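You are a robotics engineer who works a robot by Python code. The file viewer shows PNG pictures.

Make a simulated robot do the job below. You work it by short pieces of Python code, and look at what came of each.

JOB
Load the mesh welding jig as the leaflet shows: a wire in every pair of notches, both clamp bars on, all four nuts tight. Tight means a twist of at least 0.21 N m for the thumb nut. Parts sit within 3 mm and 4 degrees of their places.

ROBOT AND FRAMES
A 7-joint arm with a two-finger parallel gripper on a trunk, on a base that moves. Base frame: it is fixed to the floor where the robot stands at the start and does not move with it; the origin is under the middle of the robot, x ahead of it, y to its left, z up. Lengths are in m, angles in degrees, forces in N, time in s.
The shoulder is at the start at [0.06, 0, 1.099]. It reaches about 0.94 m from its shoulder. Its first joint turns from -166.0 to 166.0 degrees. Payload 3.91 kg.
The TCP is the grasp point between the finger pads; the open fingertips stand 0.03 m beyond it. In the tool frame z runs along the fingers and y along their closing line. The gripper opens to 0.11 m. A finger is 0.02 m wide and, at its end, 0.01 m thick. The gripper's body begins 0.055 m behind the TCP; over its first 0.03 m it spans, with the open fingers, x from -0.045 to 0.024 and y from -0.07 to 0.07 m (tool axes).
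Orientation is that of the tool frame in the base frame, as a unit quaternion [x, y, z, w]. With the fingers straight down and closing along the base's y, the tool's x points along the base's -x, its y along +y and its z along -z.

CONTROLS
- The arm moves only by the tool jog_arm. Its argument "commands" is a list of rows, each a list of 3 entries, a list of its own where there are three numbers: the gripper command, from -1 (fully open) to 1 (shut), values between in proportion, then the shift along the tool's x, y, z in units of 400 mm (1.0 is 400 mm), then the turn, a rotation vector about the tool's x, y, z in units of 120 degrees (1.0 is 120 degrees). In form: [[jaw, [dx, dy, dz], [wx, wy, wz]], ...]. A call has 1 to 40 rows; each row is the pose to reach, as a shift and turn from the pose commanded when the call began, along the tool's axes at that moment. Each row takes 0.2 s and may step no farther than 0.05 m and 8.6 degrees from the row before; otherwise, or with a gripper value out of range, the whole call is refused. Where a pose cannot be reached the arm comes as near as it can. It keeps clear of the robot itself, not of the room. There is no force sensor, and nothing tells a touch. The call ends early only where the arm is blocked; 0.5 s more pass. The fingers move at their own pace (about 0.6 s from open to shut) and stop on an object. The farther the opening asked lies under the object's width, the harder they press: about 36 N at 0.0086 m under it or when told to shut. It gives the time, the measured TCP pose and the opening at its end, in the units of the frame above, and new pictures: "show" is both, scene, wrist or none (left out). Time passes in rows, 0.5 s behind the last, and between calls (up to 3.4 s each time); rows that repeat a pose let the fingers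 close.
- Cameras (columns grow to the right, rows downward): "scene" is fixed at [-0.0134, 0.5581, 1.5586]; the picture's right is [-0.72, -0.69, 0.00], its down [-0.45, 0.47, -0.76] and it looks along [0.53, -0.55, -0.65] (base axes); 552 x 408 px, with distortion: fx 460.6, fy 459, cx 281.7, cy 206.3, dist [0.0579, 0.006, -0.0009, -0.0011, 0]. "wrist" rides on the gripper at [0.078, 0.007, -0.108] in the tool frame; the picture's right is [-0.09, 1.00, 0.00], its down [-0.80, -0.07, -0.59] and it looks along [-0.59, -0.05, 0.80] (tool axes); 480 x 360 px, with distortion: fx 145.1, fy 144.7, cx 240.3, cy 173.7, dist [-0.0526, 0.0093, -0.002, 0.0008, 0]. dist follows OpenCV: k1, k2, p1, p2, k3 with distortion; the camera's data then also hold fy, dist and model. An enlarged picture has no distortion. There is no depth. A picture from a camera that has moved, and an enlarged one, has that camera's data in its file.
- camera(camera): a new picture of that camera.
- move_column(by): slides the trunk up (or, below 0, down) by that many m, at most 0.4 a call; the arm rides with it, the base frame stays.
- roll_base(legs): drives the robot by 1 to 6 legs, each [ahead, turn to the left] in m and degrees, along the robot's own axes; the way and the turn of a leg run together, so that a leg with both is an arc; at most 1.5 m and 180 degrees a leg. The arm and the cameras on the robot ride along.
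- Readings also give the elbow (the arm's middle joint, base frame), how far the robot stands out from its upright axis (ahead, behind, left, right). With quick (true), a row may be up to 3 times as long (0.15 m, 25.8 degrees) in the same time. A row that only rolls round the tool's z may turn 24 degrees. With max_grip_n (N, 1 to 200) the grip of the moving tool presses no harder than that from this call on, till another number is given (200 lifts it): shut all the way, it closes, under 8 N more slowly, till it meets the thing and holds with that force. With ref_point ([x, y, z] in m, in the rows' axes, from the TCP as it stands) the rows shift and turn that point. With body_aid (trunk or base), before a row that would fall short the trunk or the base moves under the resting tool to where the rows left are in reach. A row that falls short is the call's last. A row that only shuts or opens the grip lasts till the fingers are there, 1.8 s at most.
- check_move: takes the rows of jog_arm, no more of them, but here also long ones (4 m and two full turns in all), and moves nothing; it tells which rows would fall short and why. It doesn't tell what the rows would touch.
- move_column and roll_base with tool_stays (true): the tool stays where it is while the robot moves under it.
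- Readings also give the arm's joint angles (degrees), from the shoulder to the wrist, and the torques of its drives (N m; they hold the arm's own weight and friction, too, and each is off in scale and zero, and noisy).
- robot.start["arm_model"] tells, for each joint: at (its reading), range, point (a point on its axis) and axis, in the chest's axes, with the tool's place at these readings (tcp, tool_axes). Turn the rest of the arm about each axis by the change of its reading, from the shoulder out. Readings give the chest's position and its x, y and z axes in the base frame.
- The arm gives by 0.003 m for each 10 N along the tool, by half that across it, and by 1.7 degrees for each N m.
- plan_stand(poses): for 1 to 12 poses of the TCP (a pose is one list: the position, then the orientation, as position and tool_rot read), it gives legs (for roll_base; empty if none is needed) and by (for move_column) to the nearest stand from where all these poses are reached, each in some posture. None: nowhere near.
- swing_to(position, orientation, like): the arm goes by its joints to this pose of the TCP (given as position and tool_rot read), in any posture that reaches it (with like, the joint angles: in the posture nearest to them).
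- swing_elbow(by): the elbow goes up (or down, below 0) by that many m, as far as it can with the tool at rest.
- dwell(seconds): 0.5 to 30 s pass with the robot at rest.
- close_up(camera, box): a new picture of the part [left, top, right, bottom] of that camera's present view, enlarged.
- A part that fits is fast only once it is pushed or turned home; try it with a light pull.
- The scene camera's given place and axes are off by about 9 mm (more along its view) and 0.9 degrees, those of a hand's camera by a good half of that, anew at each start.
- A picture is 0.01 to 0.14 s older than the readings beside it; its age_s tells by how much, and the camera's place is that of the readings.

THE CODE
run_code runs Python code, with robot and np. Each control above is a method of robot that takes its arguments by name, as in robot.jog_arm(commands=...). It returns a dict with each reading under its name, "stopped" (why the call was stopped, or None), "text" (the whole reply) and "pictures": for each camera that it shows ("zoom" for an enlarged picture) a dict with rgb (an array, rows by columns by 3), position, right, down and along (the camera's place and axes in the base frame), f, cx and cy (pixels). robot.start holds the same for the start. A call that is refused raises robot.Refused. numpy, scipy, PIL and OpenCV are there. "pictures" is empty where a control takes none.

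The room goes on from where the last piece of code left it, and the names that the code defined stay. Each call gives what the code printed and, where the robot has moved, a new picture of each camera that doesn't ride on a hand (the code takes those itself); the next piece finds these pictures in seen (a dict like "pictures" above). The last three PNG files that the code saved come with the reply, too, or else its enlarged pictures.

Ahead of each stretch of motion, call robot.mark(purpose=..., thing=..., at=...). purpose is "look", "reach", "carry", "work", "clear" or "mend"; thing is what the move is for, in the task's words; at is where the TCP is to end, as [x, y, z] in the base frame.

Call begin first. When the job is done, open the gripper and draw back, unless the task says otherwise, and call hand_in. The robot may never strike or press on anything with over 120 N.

Request:
begin()

```text
The code runs in /workdir/runs/start0.
t: 0.0
position: [0.2171, -0.2671, 1.1139]
tool_rot: [0.0, 1.0, 0.0, -0.001]
grip_width: 0.1098
joint angles: [10.0, -9.3, -45.1, 129.7, -7.8, 57.1, -50.5]
joint torques: [-0.28, -4.84, 1.69, -5.8, -0.09, 0.05, 0.07]
elbow: [0.0204, -0.0185, 1.4769]
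trunk travel left (down, up): [-0.544, 0.066]
robot x, y, heading: [0.0041, 0.0019, -0.3]
stands out: [0.274, 0.25, 0.258, 0.336]
chest position: [0.0009, -0.0001, 1.0982]
chest axes: [[1.0, 0.0, 0.0], [0.0, 1.0, 0.0], [0.0, 0.0, 1.0]]
at 0 s; pictures: scene
```

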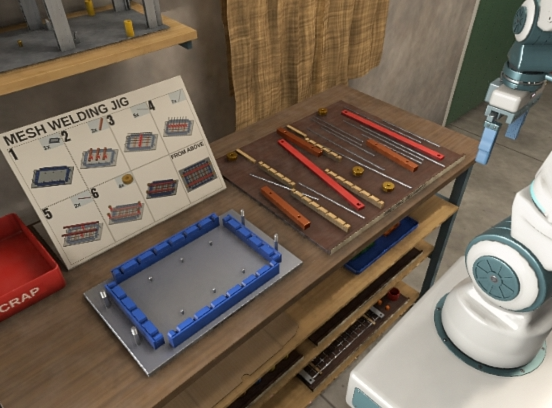

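```python
from PIL import Image
import cv2
print(robot.start.keys())
print(robot.start['arm_model'])
def sv(p,name,scale=1):
    im=Image.fromarray(np.asarray(p['rgb']).astype(np.uint8))
    if scale!=1: im=im.resize((int(im.width*scale),int(im.height*scale)),Image.LANCZOS)
    im.save(name)
r=robot.close_up(camera='scene',box=[0,70,230,270])
print(r['text'])
z=r['pictures']['zoom']; print({k:(v if k!='rgb' else v.shape) for k,v in z.items()})
sv(z,'a.png',2)
r=robot.close_up(camera='scene',box=[220,85,470,260]); sv(r['pictures']['zoom'],'b.png',2)
r=robot.close_up(camera='scene',box=[70,195,310,385]); sv(r['pictures']['zoom'],'c.png',2)
```

```text
dict_keys(['stopped', 'text', 't', 'position', 'tool_rot', 'grip_width', 'joint angles', 'joint torques', 'elbow', 'trunk travel left (down, up)', 'robot x, y, heading', 'stands out', 'chest position', 'chest axes', 'pictures', 'arm_model'])
{'at': [9.99, -9.25, -45.15, 129.72, -7.81, 57.08, -50.5], 'range': [[-164.0, 164.0], [-84.0, 118.0], [-147.0, 147.0], [2.0, 147.0], [-164.0, 164.0], [-115.0, 115.0], [-172.0, 172.0]], 'point': [[0.06, 0.0, -0.1599], [0.06, 0.0, 0.0001], [0.042, 0.0032, 0.1126], [0.0211, -0.0204, 0.3794], [0.0899, -0.1119, 0.35], [0.217, -0.266, 0.2206], [0.217, -0.266, 0.1506]], 'axis': [[0.0, 0.0, -1.0], [0.1735, 0.9848, 0.0], [-0.1583, 0.0279, 0.987], [0.8115, 0.5732, 0.114], [0.5339, -0.6477, -0.5435], [0.7716, 0.6361, 0.0], [0.0, 0.0, -1.0]], 'slides': [False, False, False, False, False, False, False], 'tcp': [0.217, -0.2661, 0.0156], 'tool_axes': [[-1.0, 0.0001, 0.0], [0.0001, 1.0, 0.0], [0.0, 0.0, -1.0]]}
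2.06 times; it has an f, cx and cy of its own
{'position': array([-0.0134,  0.5581,  1.5586]), 'right': array([-0.7216, -0.6923,  0.    ]), 'down': array([-0.4467,  0.4657, -0.7639]), 'along': array([ 0.5288, -0.5513, -0.6453]), 'f': 947.9, 'cx': 568.8, 'cy': 279.4, 'age_s': 0.106, 'rgb': (411, 552, 3)}
at 0 s; pictures: a.png, b.png, c.png
```

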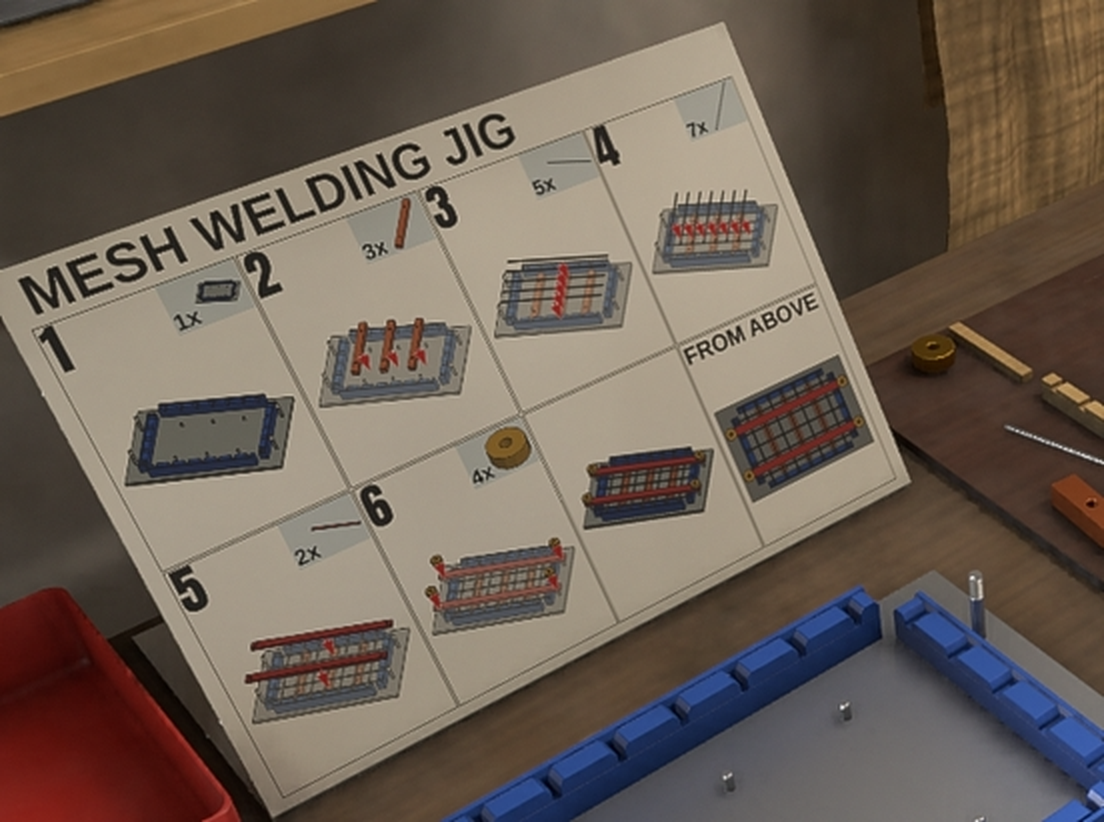

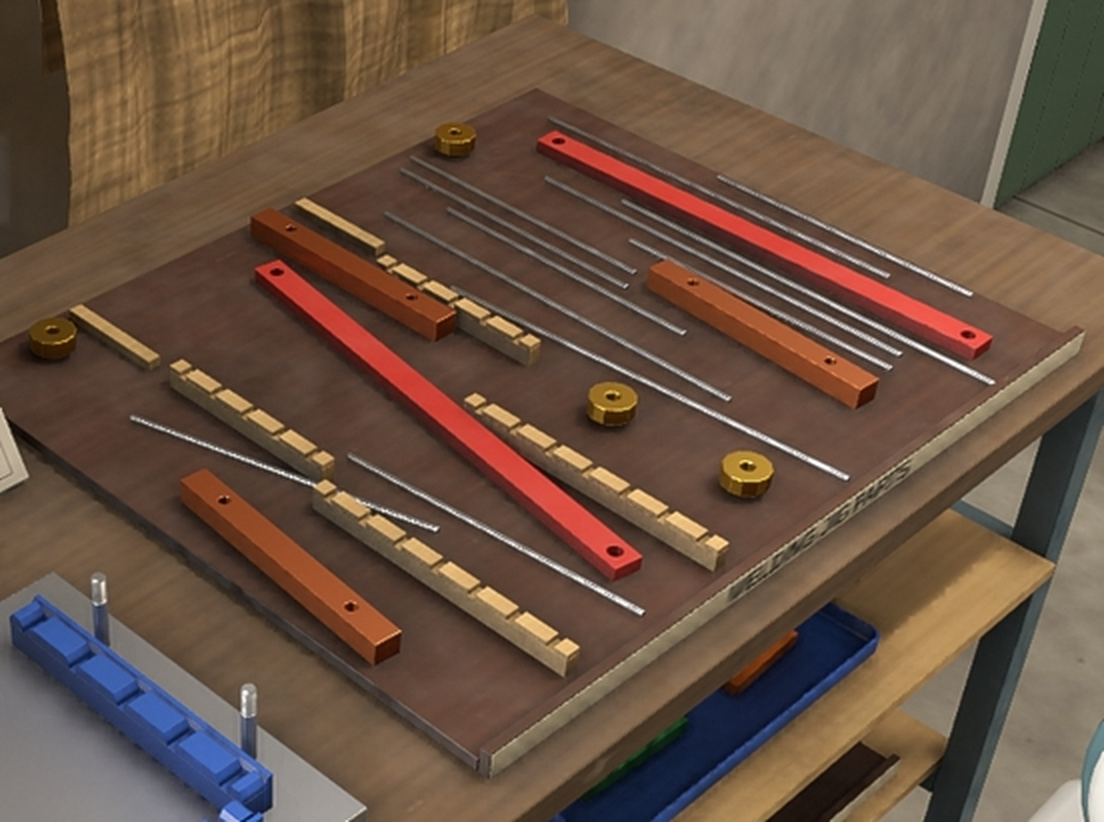

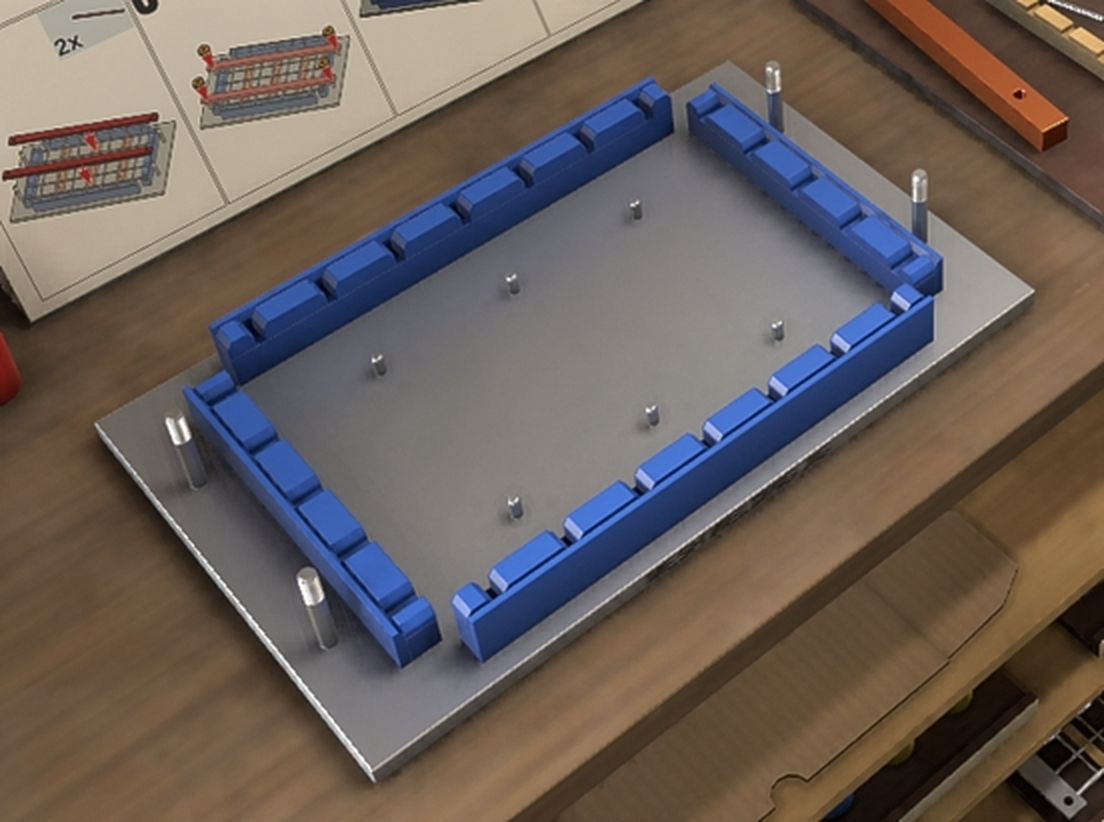

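```python
def zoom(box,name,cam='scene',scale=2):
    r=robot.close_up(camera=cam,box=box); z=r['pictures']['zoom']; sv(z,name,scale); return z
zoom([45,100,135,170],'a.png'); zoom([110,90,200,160],'b.png'); zoom([135,140,225,210],'c.png')
```

```text
at 0 s; pictures: a.png, b.png, c.png
```

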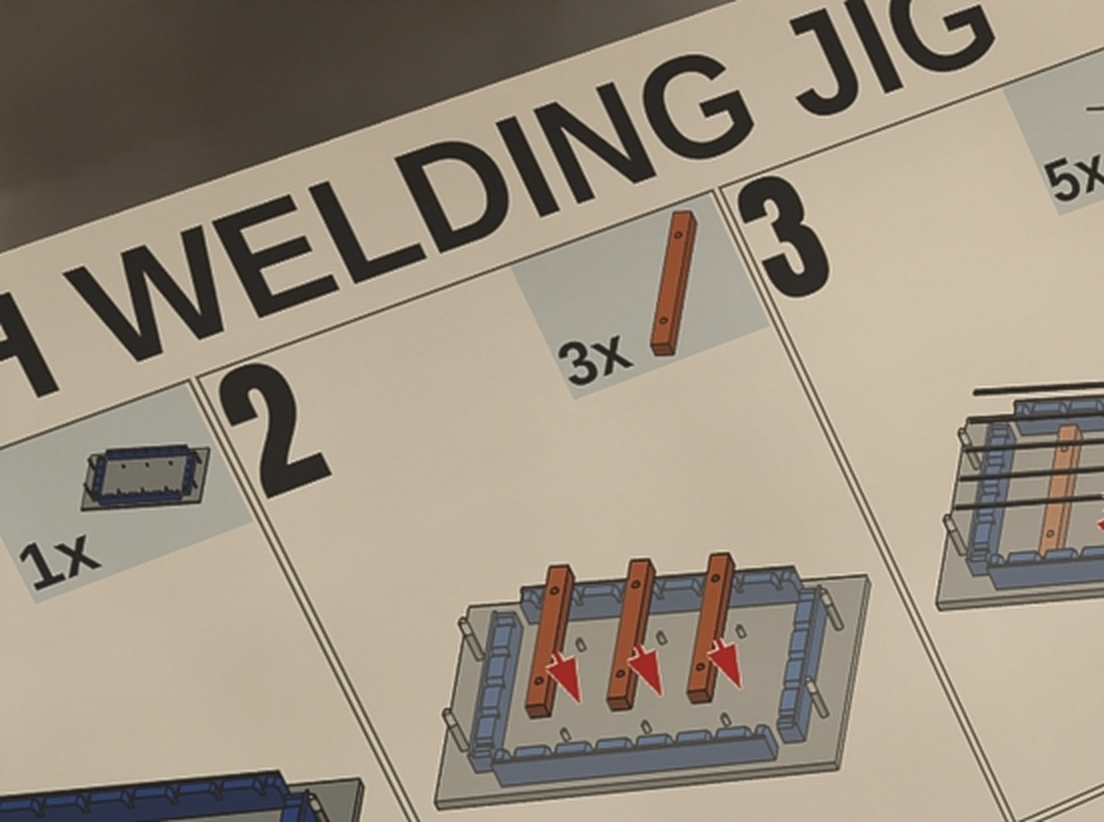

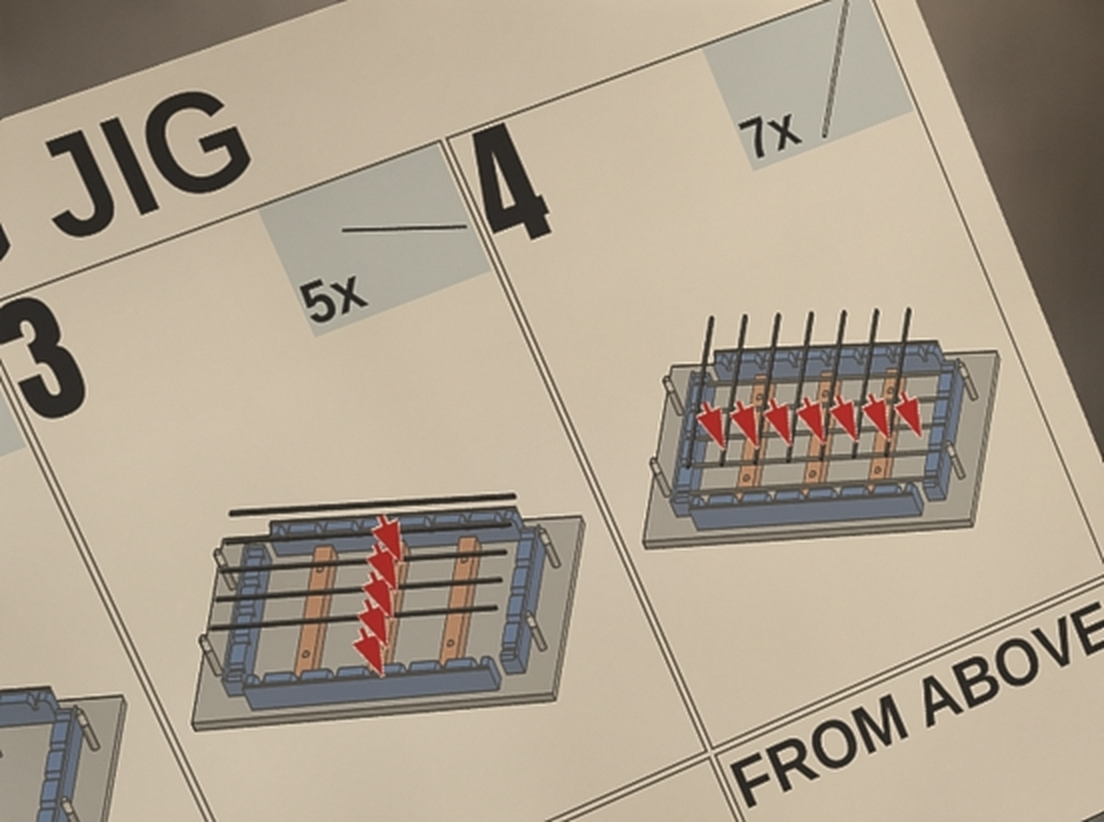

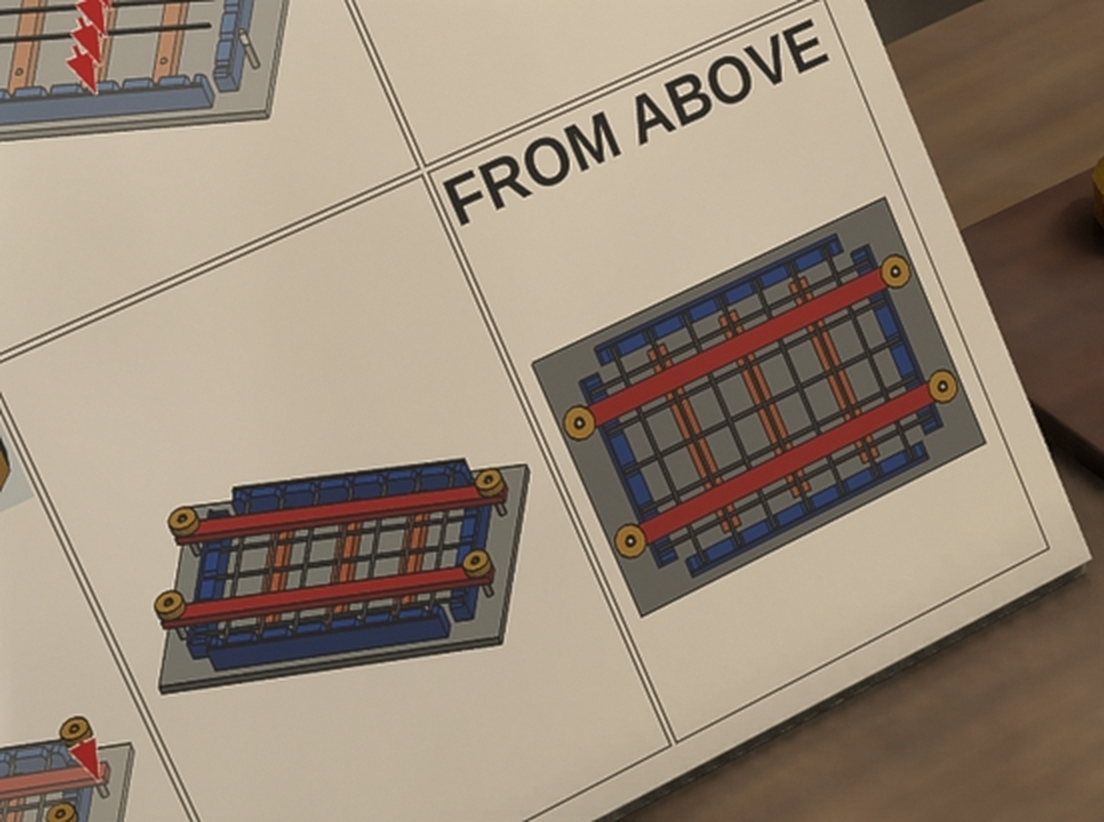

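```python
zoom([45,185,135,255],'a.png'); zoom([95,165,185,235],'b.png')
r=robot.camera(camera='wrist'); sv(r['pictures']['wrist'],'c.png',2); print({k:(v if k!='rgb' else v.shape) for k,v in r['pictures']['wrist'].items()})
print({k:(v if k!='rgb' else v.shape) for k,v in robot.start['pictures']['scene'].items()})
```

```text
{'position': array([ 0.1388, -0.2589,  1.2225]), 'right': array([0.0871, 0.9962, 0.0011]), 'down': array([ 0.8014, -0.0708,  0.594 ]), 'along': array([ 0.5918, -0.0509, -0.8045]), 'f': 145.1, 'cx': 240.3, 'cy': 173.7, 'fy': 144.7, 'dist': array([-0.0526,  0.0093, -0.002 ,  0.0008,  0.    ]), 'model': 'radial', 'age_s': 0.036, 'rgb': (360, 480, 3)}
{'position': array([-0.0134,  0.5581,  1.5586]), 'right': array([-0.7216, -0.6923,  0.    ]), 'down': array([-0.4467,  0.4657, -0.7639]), 'along': array([ 0.5288, -0.5513, -0.6453]), 'f': 460.6, 'cx': 281.7, 'cy': 206.3, 'fy': 459.0, 'dist': array([ 0.0579,  0.006 , -0.0009, -0.0011,  0.    ]), 'model': 'radial', 'age_s': 0.106, 'rgb': (408, 552, 3)}
at 0 s; pictures: a.png, b.png, c.png
```

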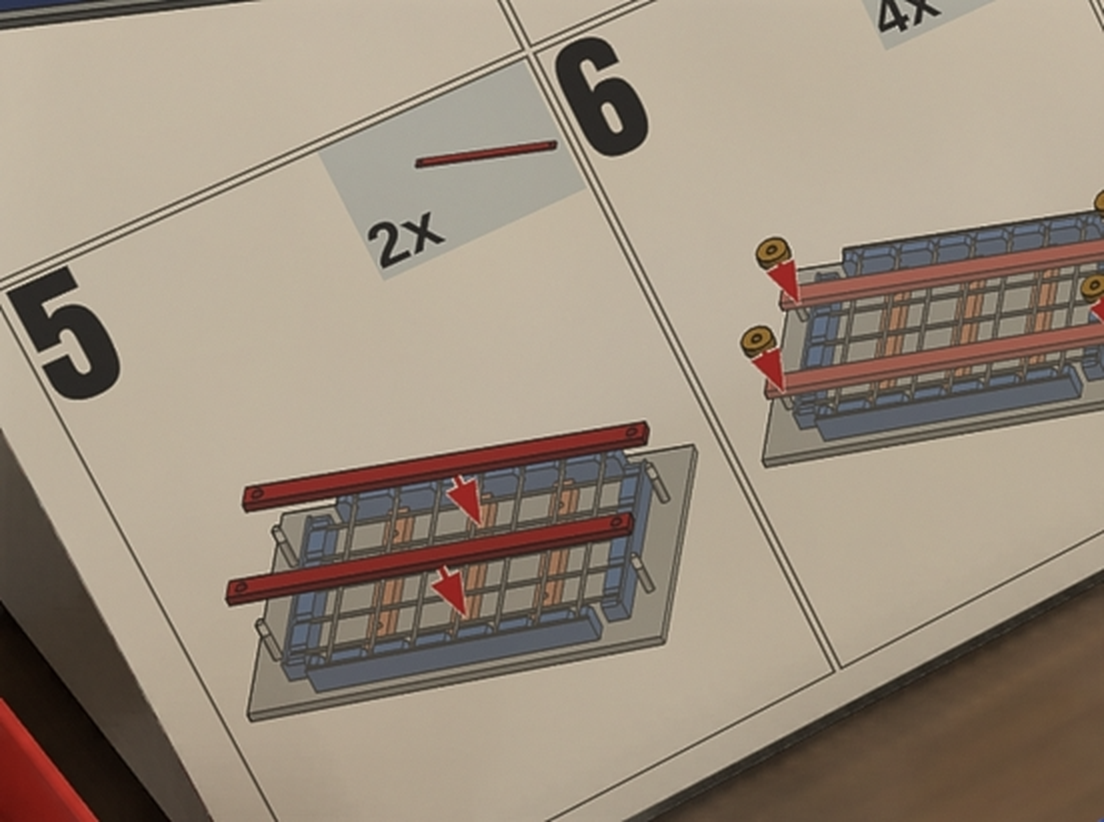

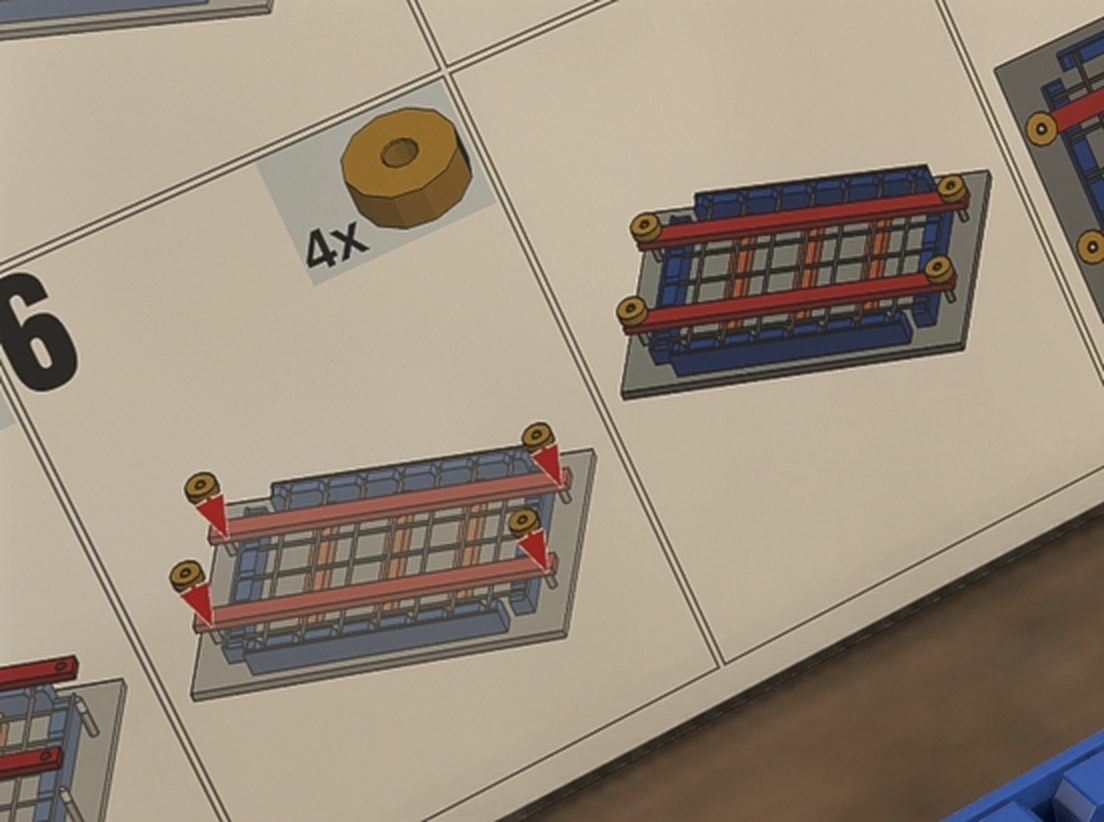

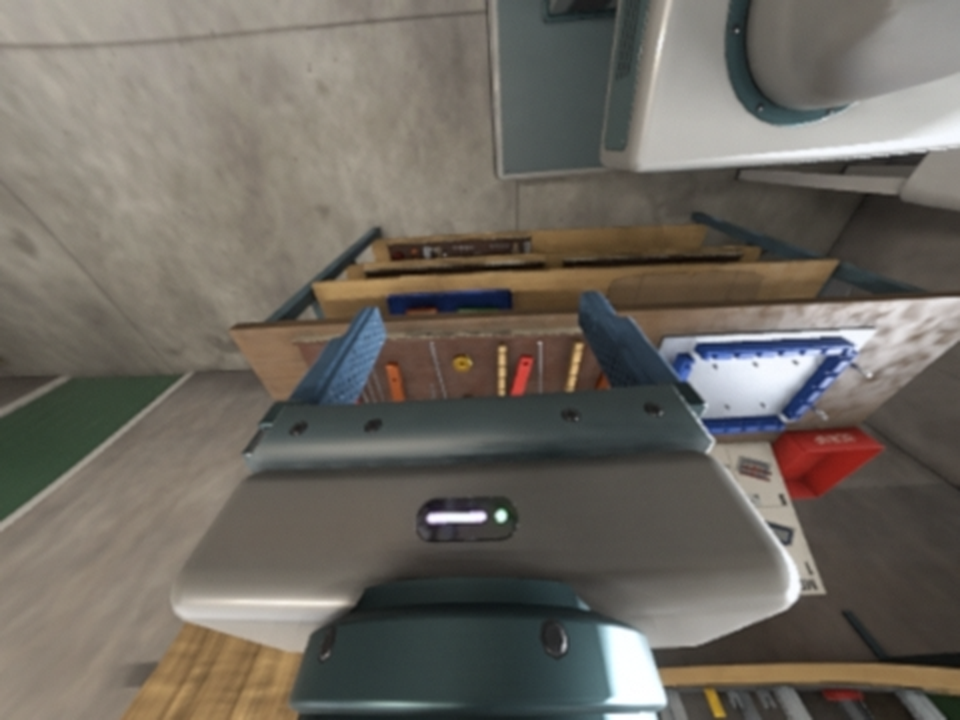

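```python
Z={}
Z['p1']=zoom([220,140,330,222],'a.png'); Z['p2']=zoom([290,95,400,177],'b.png'); Z['p3']=zoom([350,115,460,197],'c.png')
for k,z in Z.items(): print(k,z['f'],z['cx'],z['cy'],z['rgb'].shape)
```

```text
p1 2301.7 309.2 332.0 (411, 552, 3)
p2 2308.5 -40.2 557.3 (411, 552, 3)
p3 2304.0 -336.8 456.5 (411, 552, 3)
at 0 s; pictures: a.png, b.png, c.png
```

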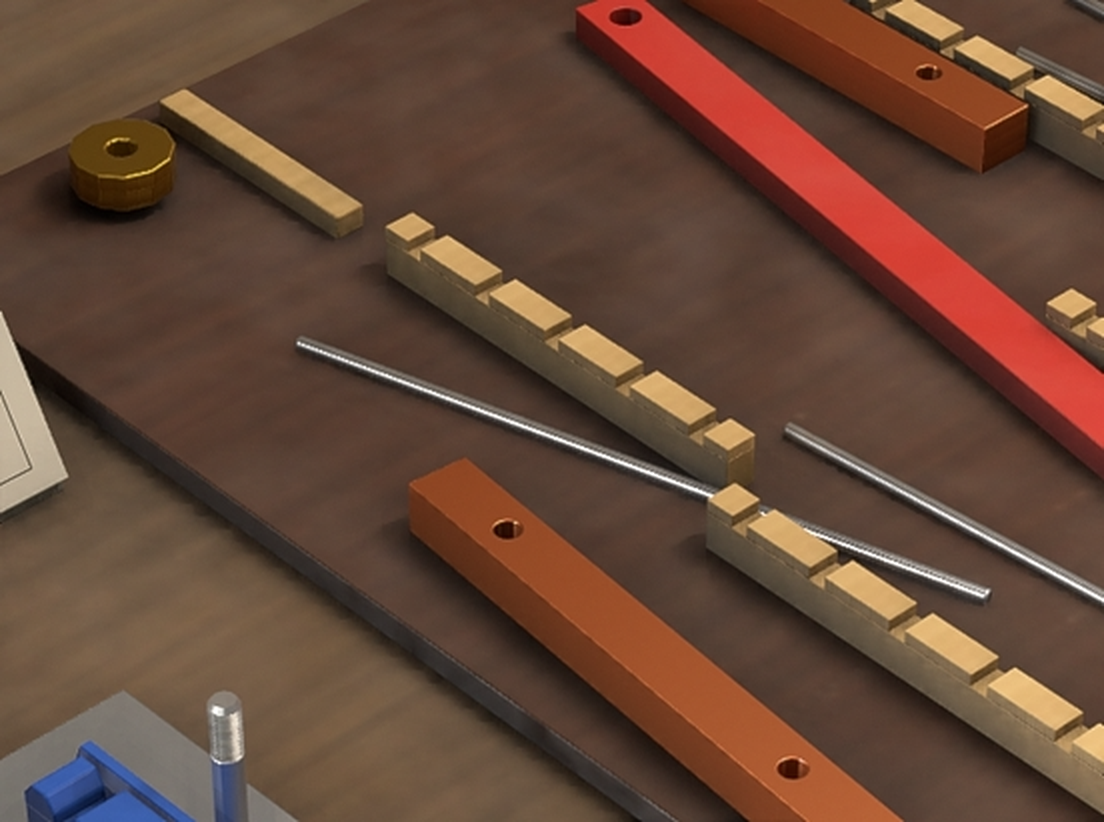

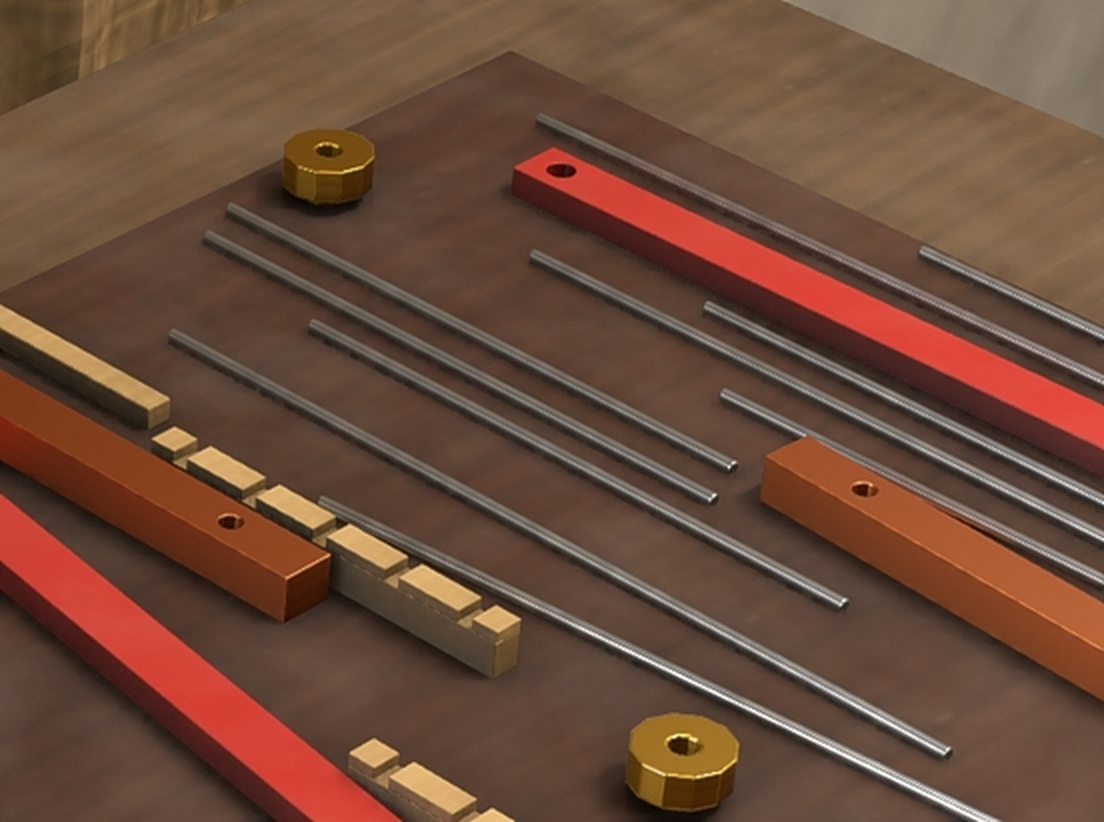

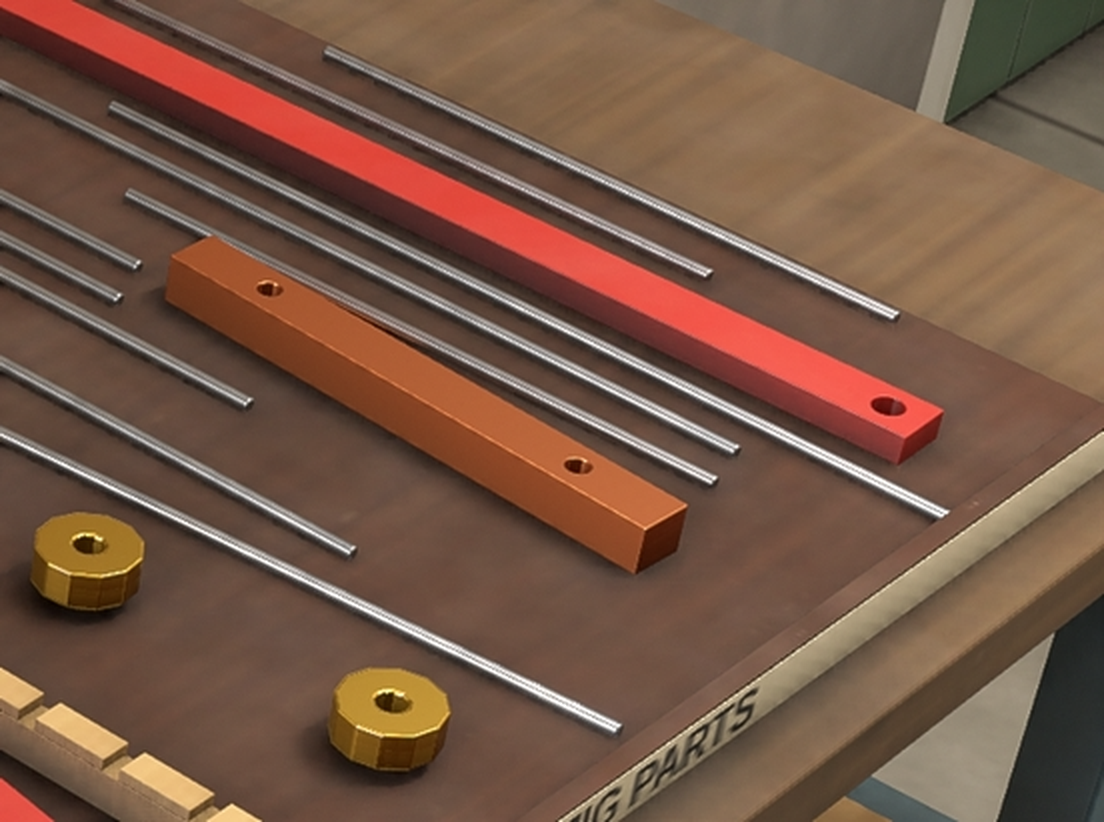

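```python
Z['p4']=zoom([270,175,380,257],'a.png'); Z['p5']=zoom([300,140,410,222],'b.png'); Z['w1']=zoom([320,140,450,237],'c.png',cam='wrist')
```

```text
at 0 s; pictures: a.png, b.png, c.png
```

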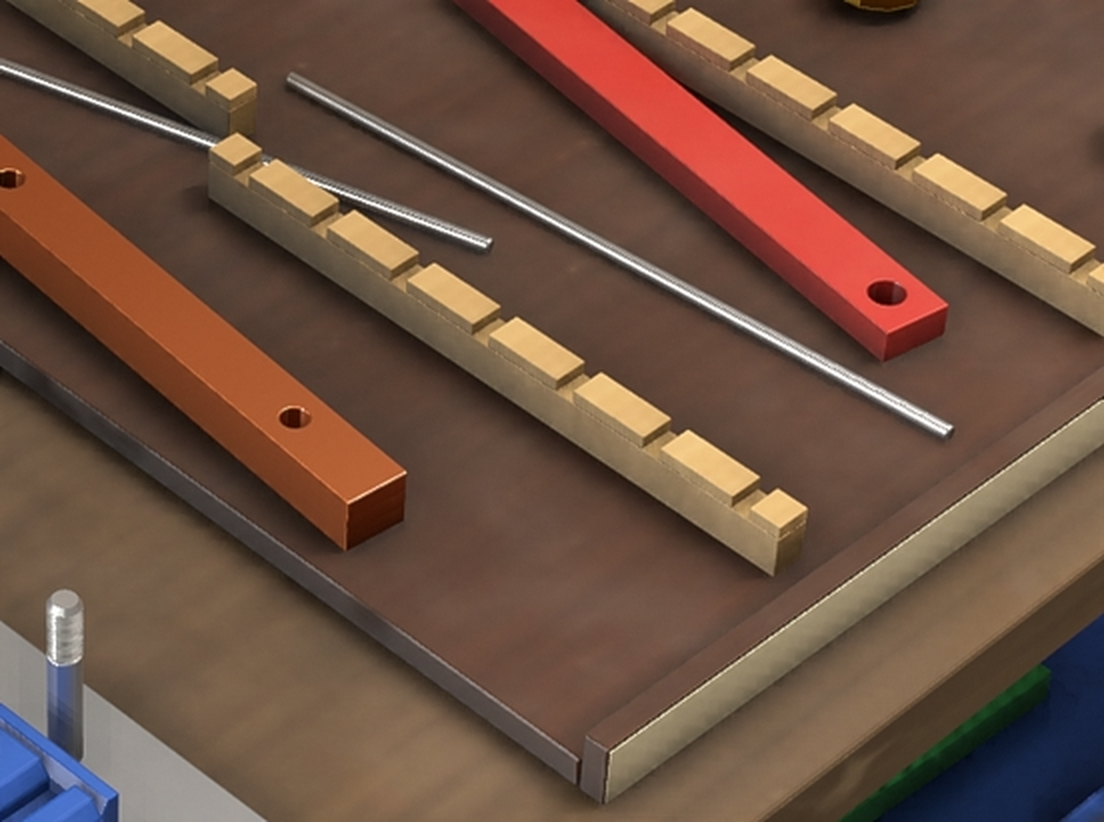

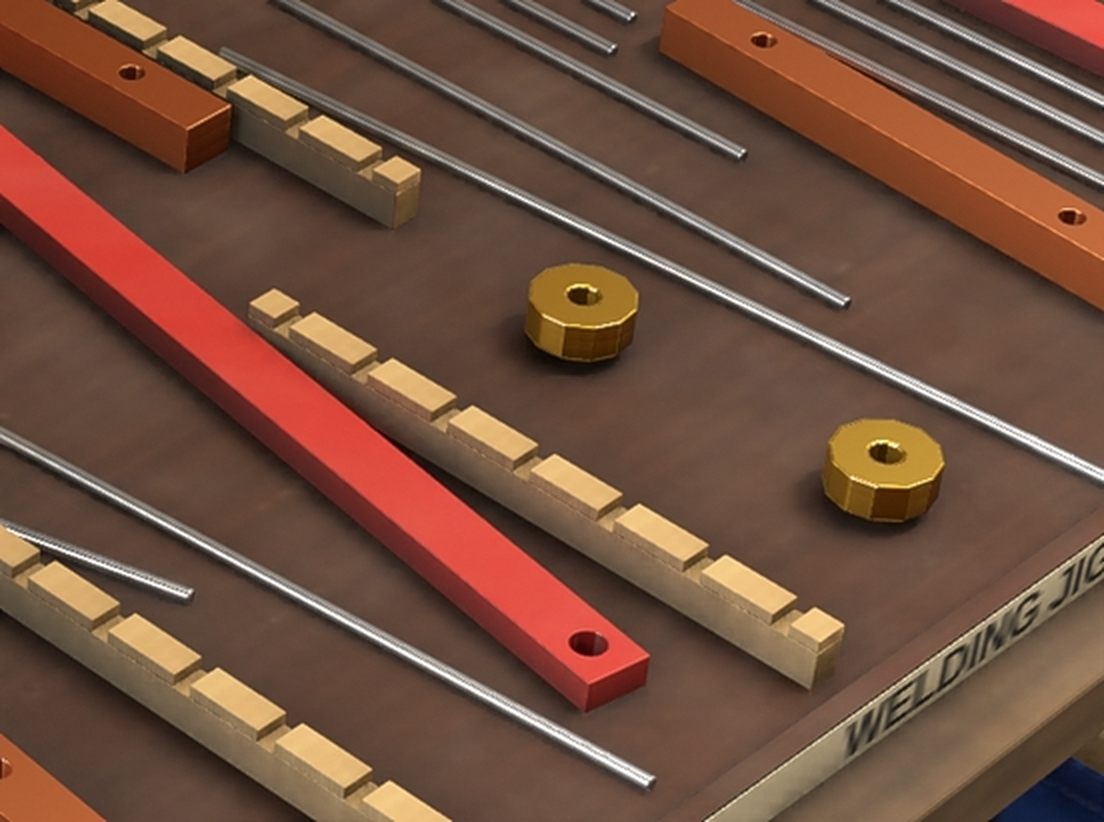

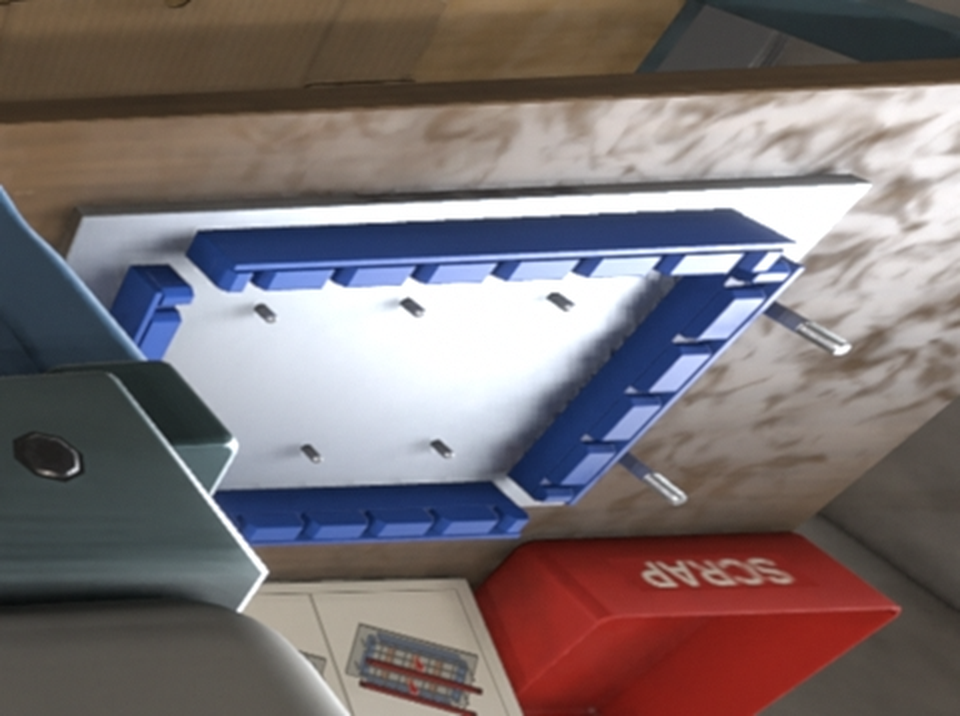

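```python
import pickle
from scipy.spatial.transform import Rotation as Rot
from scipy.optimize import least_squares
def camR(p): return np.stack([p['right'],p['down'],p['along']],1)
def mosaic(cam,box,tw,th,F):
    """virtual pinhole picture (focal F) from enlarged tiles"""
    tiles=[]
    nx=max(1,int(np.ceil((box[2]-box[0]-tw)/(tw*0.88)))+1); ny=max(1,int(np.ceil((box[3]-box[1]-th)/(th*0.88)))+1)
    for y in np.linspace(box[1],box[3]-th,ny):
        for x in np.linspace(box[0],box[2]-tw,nx):
            tiles.append(robot.close_up(camera=cam,box=[int(x),int(y),int(x)+tw,int(y)+th])['pictures']['zoom'])
    xs=[];ys=[]
    for t in tiles:
        h,w=t['rgb'].shape[:2]
        xs+=[-t['cx']/t['f'],(w-1-t['cx'])/t['f']]; ys+=[-t['cy']/t['f'],(h-1-t['cy'])/t['f']]
    cx=-min(xs)*F; cy=-min(ys)*F; W=int((max(xs)-min(xs))*F)+1; H=int((max(ys)-min(ys))*F)+1
    acc=np.zeros((H,W,3),np.float32); ws=np.zeros((H,W),np.float32)
    for t in tiles:
        h,w=t['rgb'].shape[:2]; s=F/t['f']
        M=np.array([[s,0,cx-s*t['cx']],[0,s,cy-s*t['cy']]])
        wt=np.minimum.outer(np.minimum(np.arange(h),np.arange(h)[::-1]),np.minimum(np.arange(w),np.arange(w)[::-1])).astype(np.float32)
        wt=np.minimum(wt,25)**2+1e-3
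        a=cv2.warpAffine(t['rgb'].astype(np.float32),M,(W,H),flags=cv2.INTER_CUBIC,borderMode=cv2.BORDER_REPLICATE); b=cv2.warpAffine(wt,M,(W,H))
        acc+=a*b[...,None]; ws+=b
    out={k:tiles[0][k] for k in ('position','right','down','along')}
    out.update(rgb=np.clip(acc/np.maximum(ws,1e-6)[...,None],0,255).astype(np.uint8),f=F,cx=cx,cy=cy,cam=cam,ntiles=len(tiles))
    return out
import time; t0=time.time()
S0=mosaic('scene',[70,90,480,390],92,68,2760.)
print(time.time()-t0,S0['rgb'].shape,S0['ntiles'],S0['cx'],S0['cy'])
sv(S0,'a.png',0.5)
r=robot.camera(camera='scene'); print(r['text'])
```

```text
33.98821949958801 (1796, 2435, 3) 25 1255.5989377736312 697.826746622354
taken
at 0 s; pictures: a.png
```

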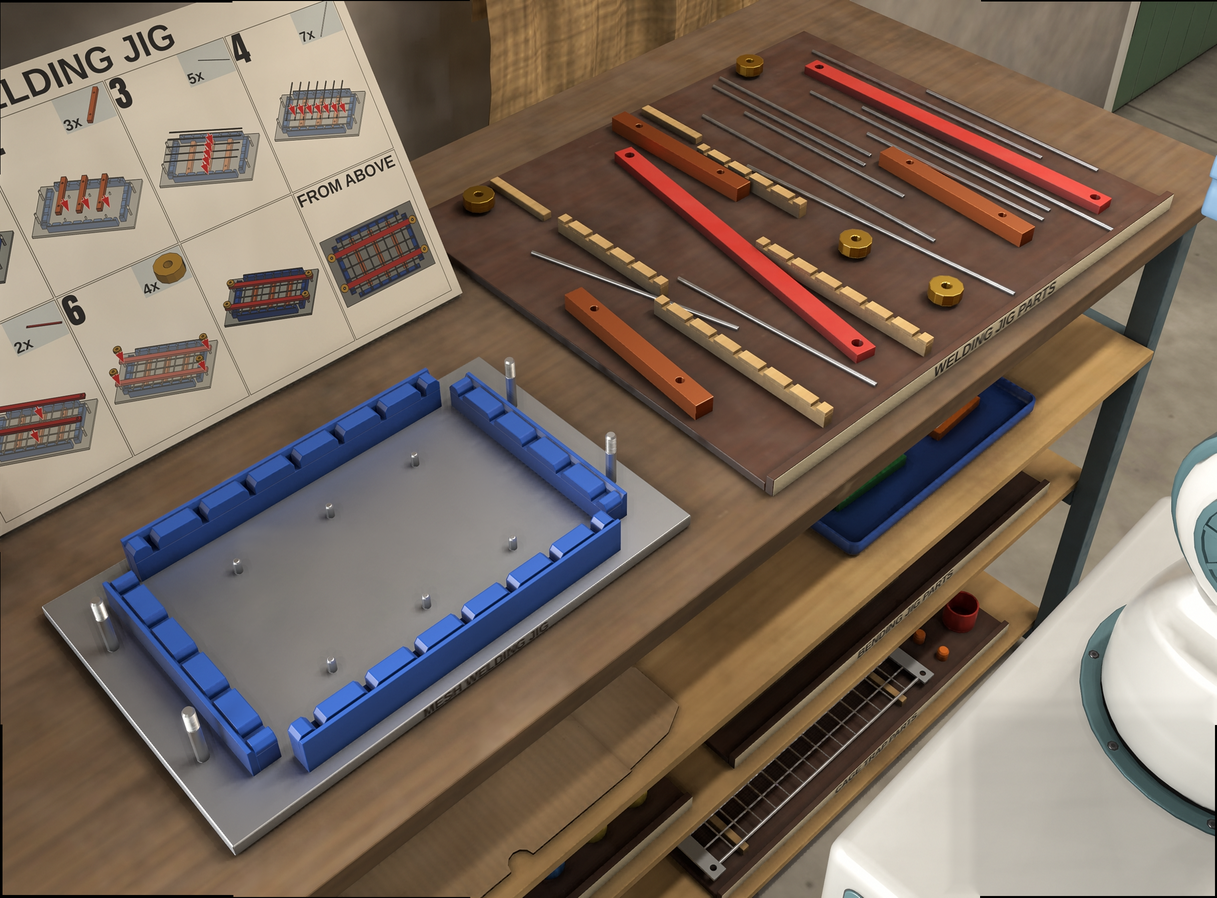

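```python
W0=mosaic('wrist',[150,145,450,225],80,60,870.)
print(W0['rgb'].shape,W0['cx'],W0['cy'])
sv(W0,'a.png',0.6)
def crop(p,box,name,s=2,grid=50,pts=None):
    x0,y0,x1,y1=[int(v) for v in box]
    im=Image.fromarray(p['rgb']).crop((x0,y0,x1,y1)).resize((int((x1-x0)*s),int((y1-y0)*s)),Image.BICUBIC)
    a=np.array(im)
    if grid:
        for x in range(-(-x0//grid)*grid,x1,grid):
            X=int((x-x0+0.5)*s); cv2.line(a,(X,0),(X,8),(255,255,0),1); cv2.putText(a,str(x),(X+2,20),0,0.4,(255,255,0),1)
        for y in range(-(-y0//grid)*grid,y1,grid):
            Y=int((y-y0+0.5)*s); cv2.line(a,(0,Y),(8,Y),(255,255,0),1); cv2.putText(a,str(y),(10,Y+4),0,0.4,(255,255,0),1)
    if pts is not None:
        for q in pts:
            c=(int(round(((q[0]-x0+0.5)*s-0.5)*16)),int(round(((q[1]-y0+0.5)*s-0.5)*16)))
            if abs(c[0])<1e6 and abs(c[1])<1e6: cv2.circle(a,c,24,(0,255,0),-1,cv2.LINE_AA,4)
    Image.fromarray(a).save(name)
crop(S0,[60,700,760,1200],'b.png',2); crop(S0,[60,1150,760,1750],'c.png',2)
```

```text
(537, 1912, 3) 557.9415260280485 190.64288514308114
at 0 s; pictures: a.png, b.png, c.png
```

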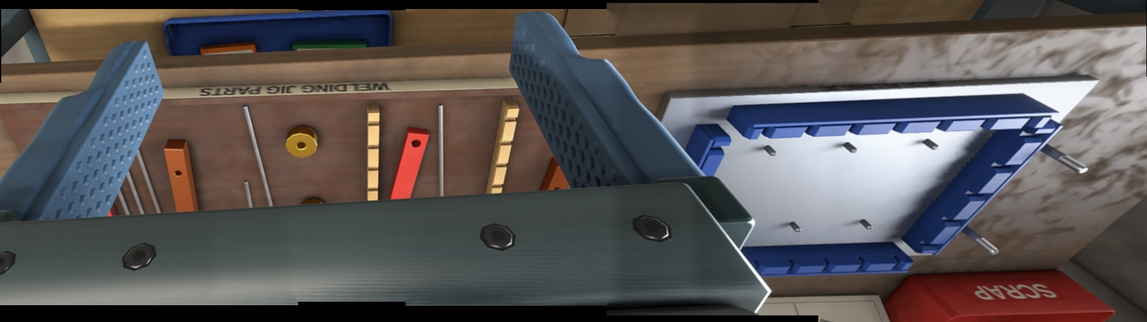

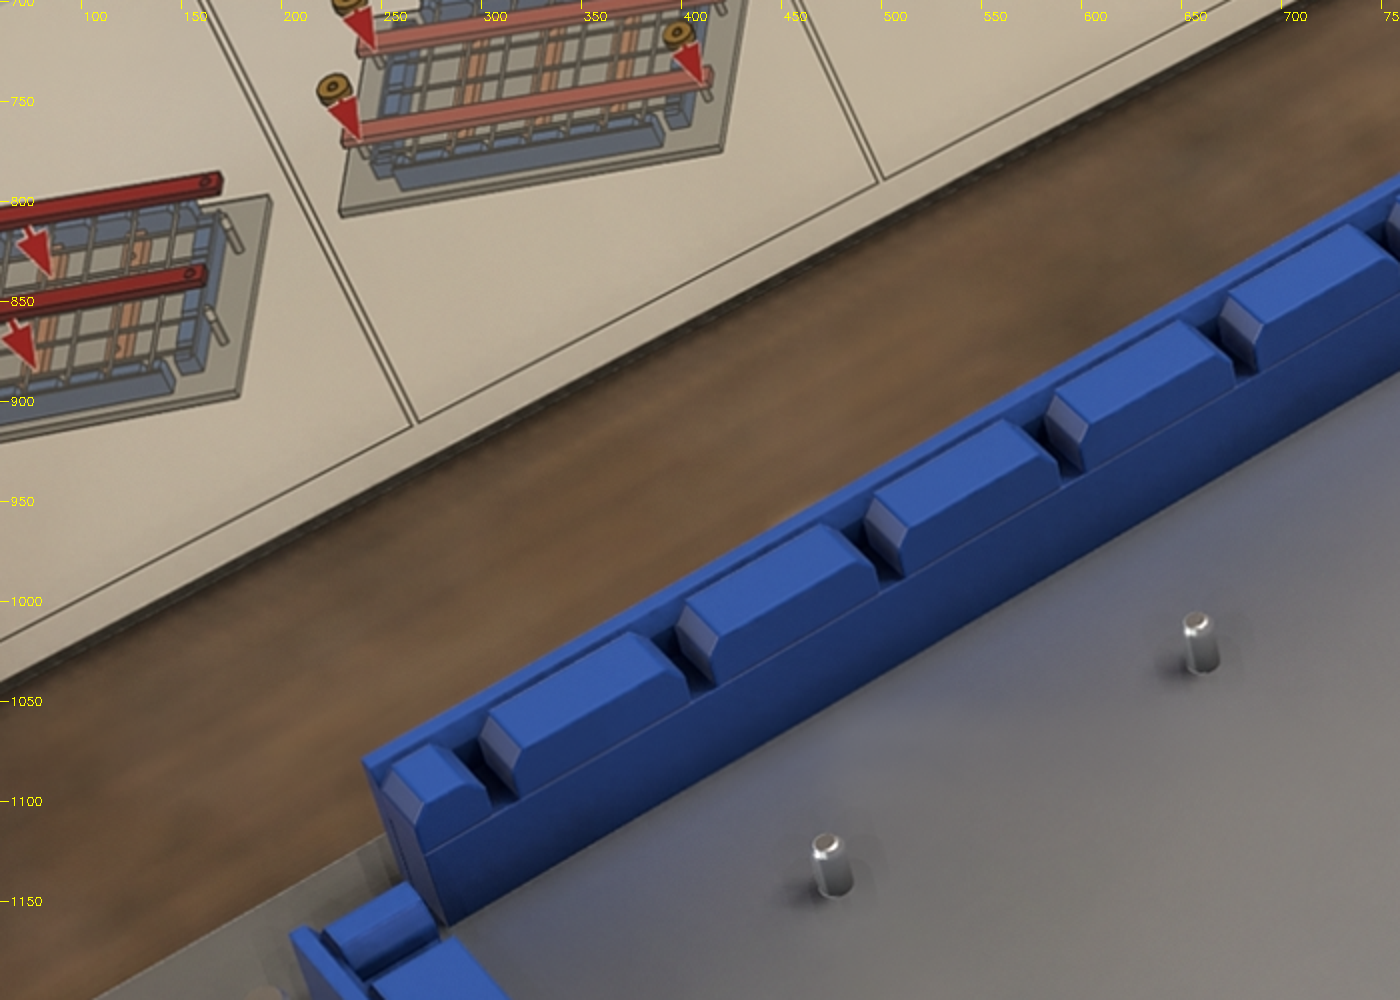

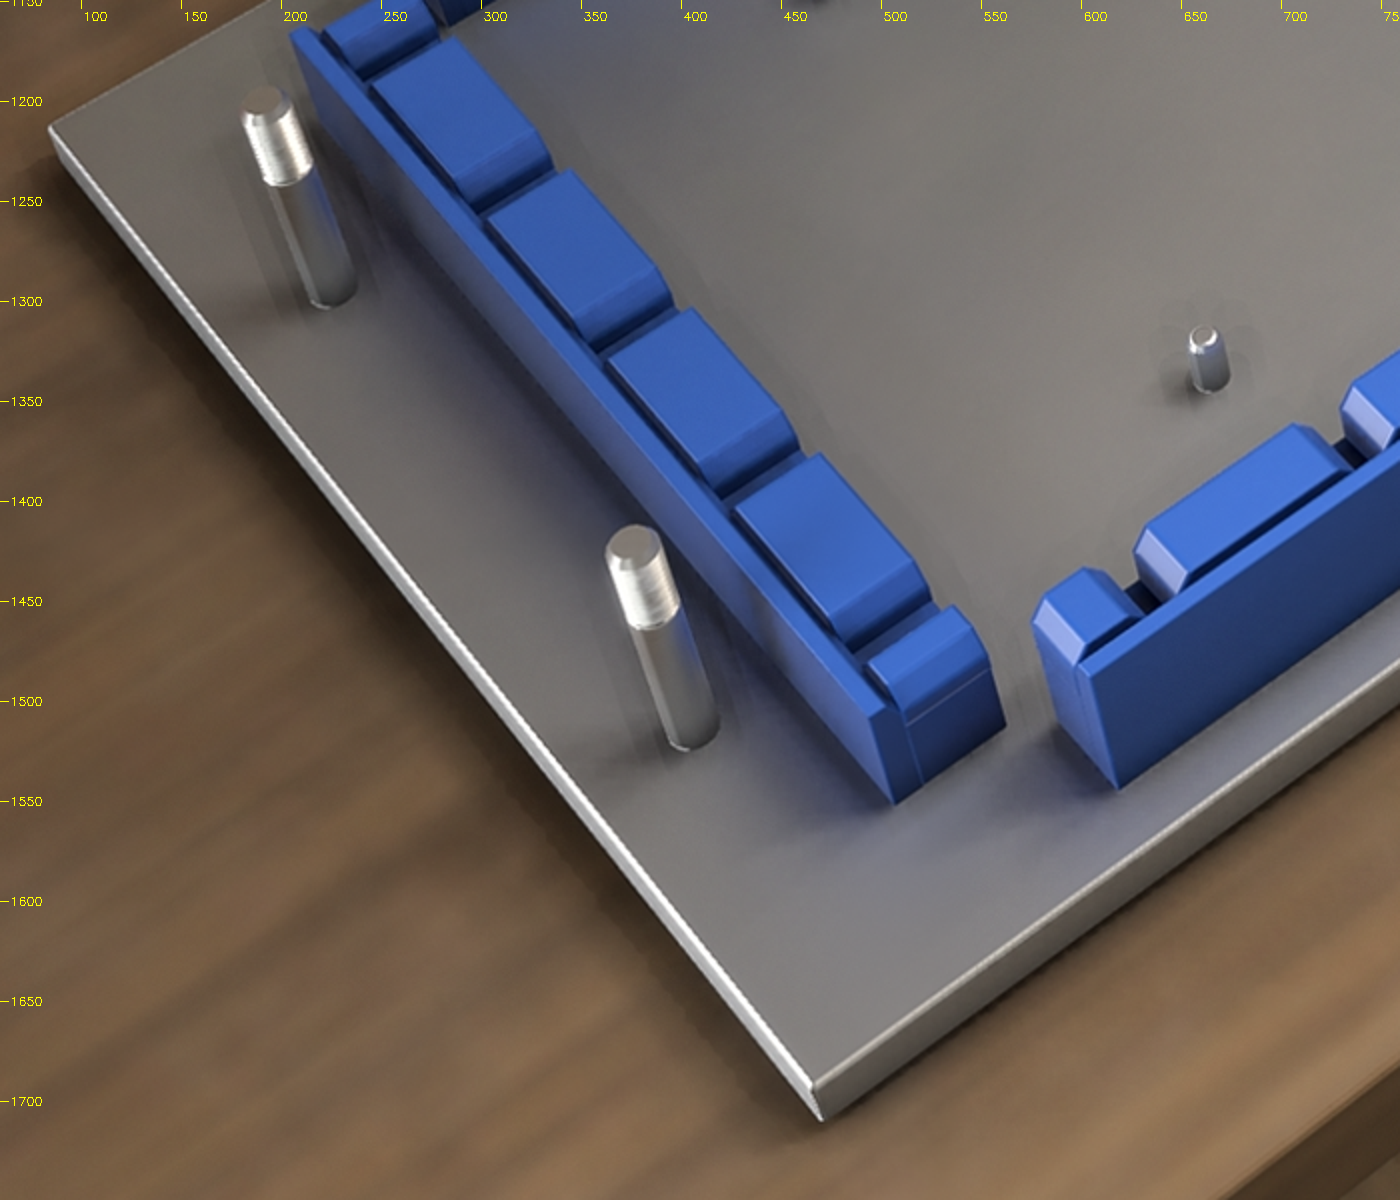

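```python
crop(S0,[740,690,1400,1150],'a.png',2); crop(S0,[740,1000,1400,1460],'b.png',2); crop(W0,[1080,100,1850,480],'c.png',2)
```

```text
at 0 s; pictures: a.png, b.png, c.png
```

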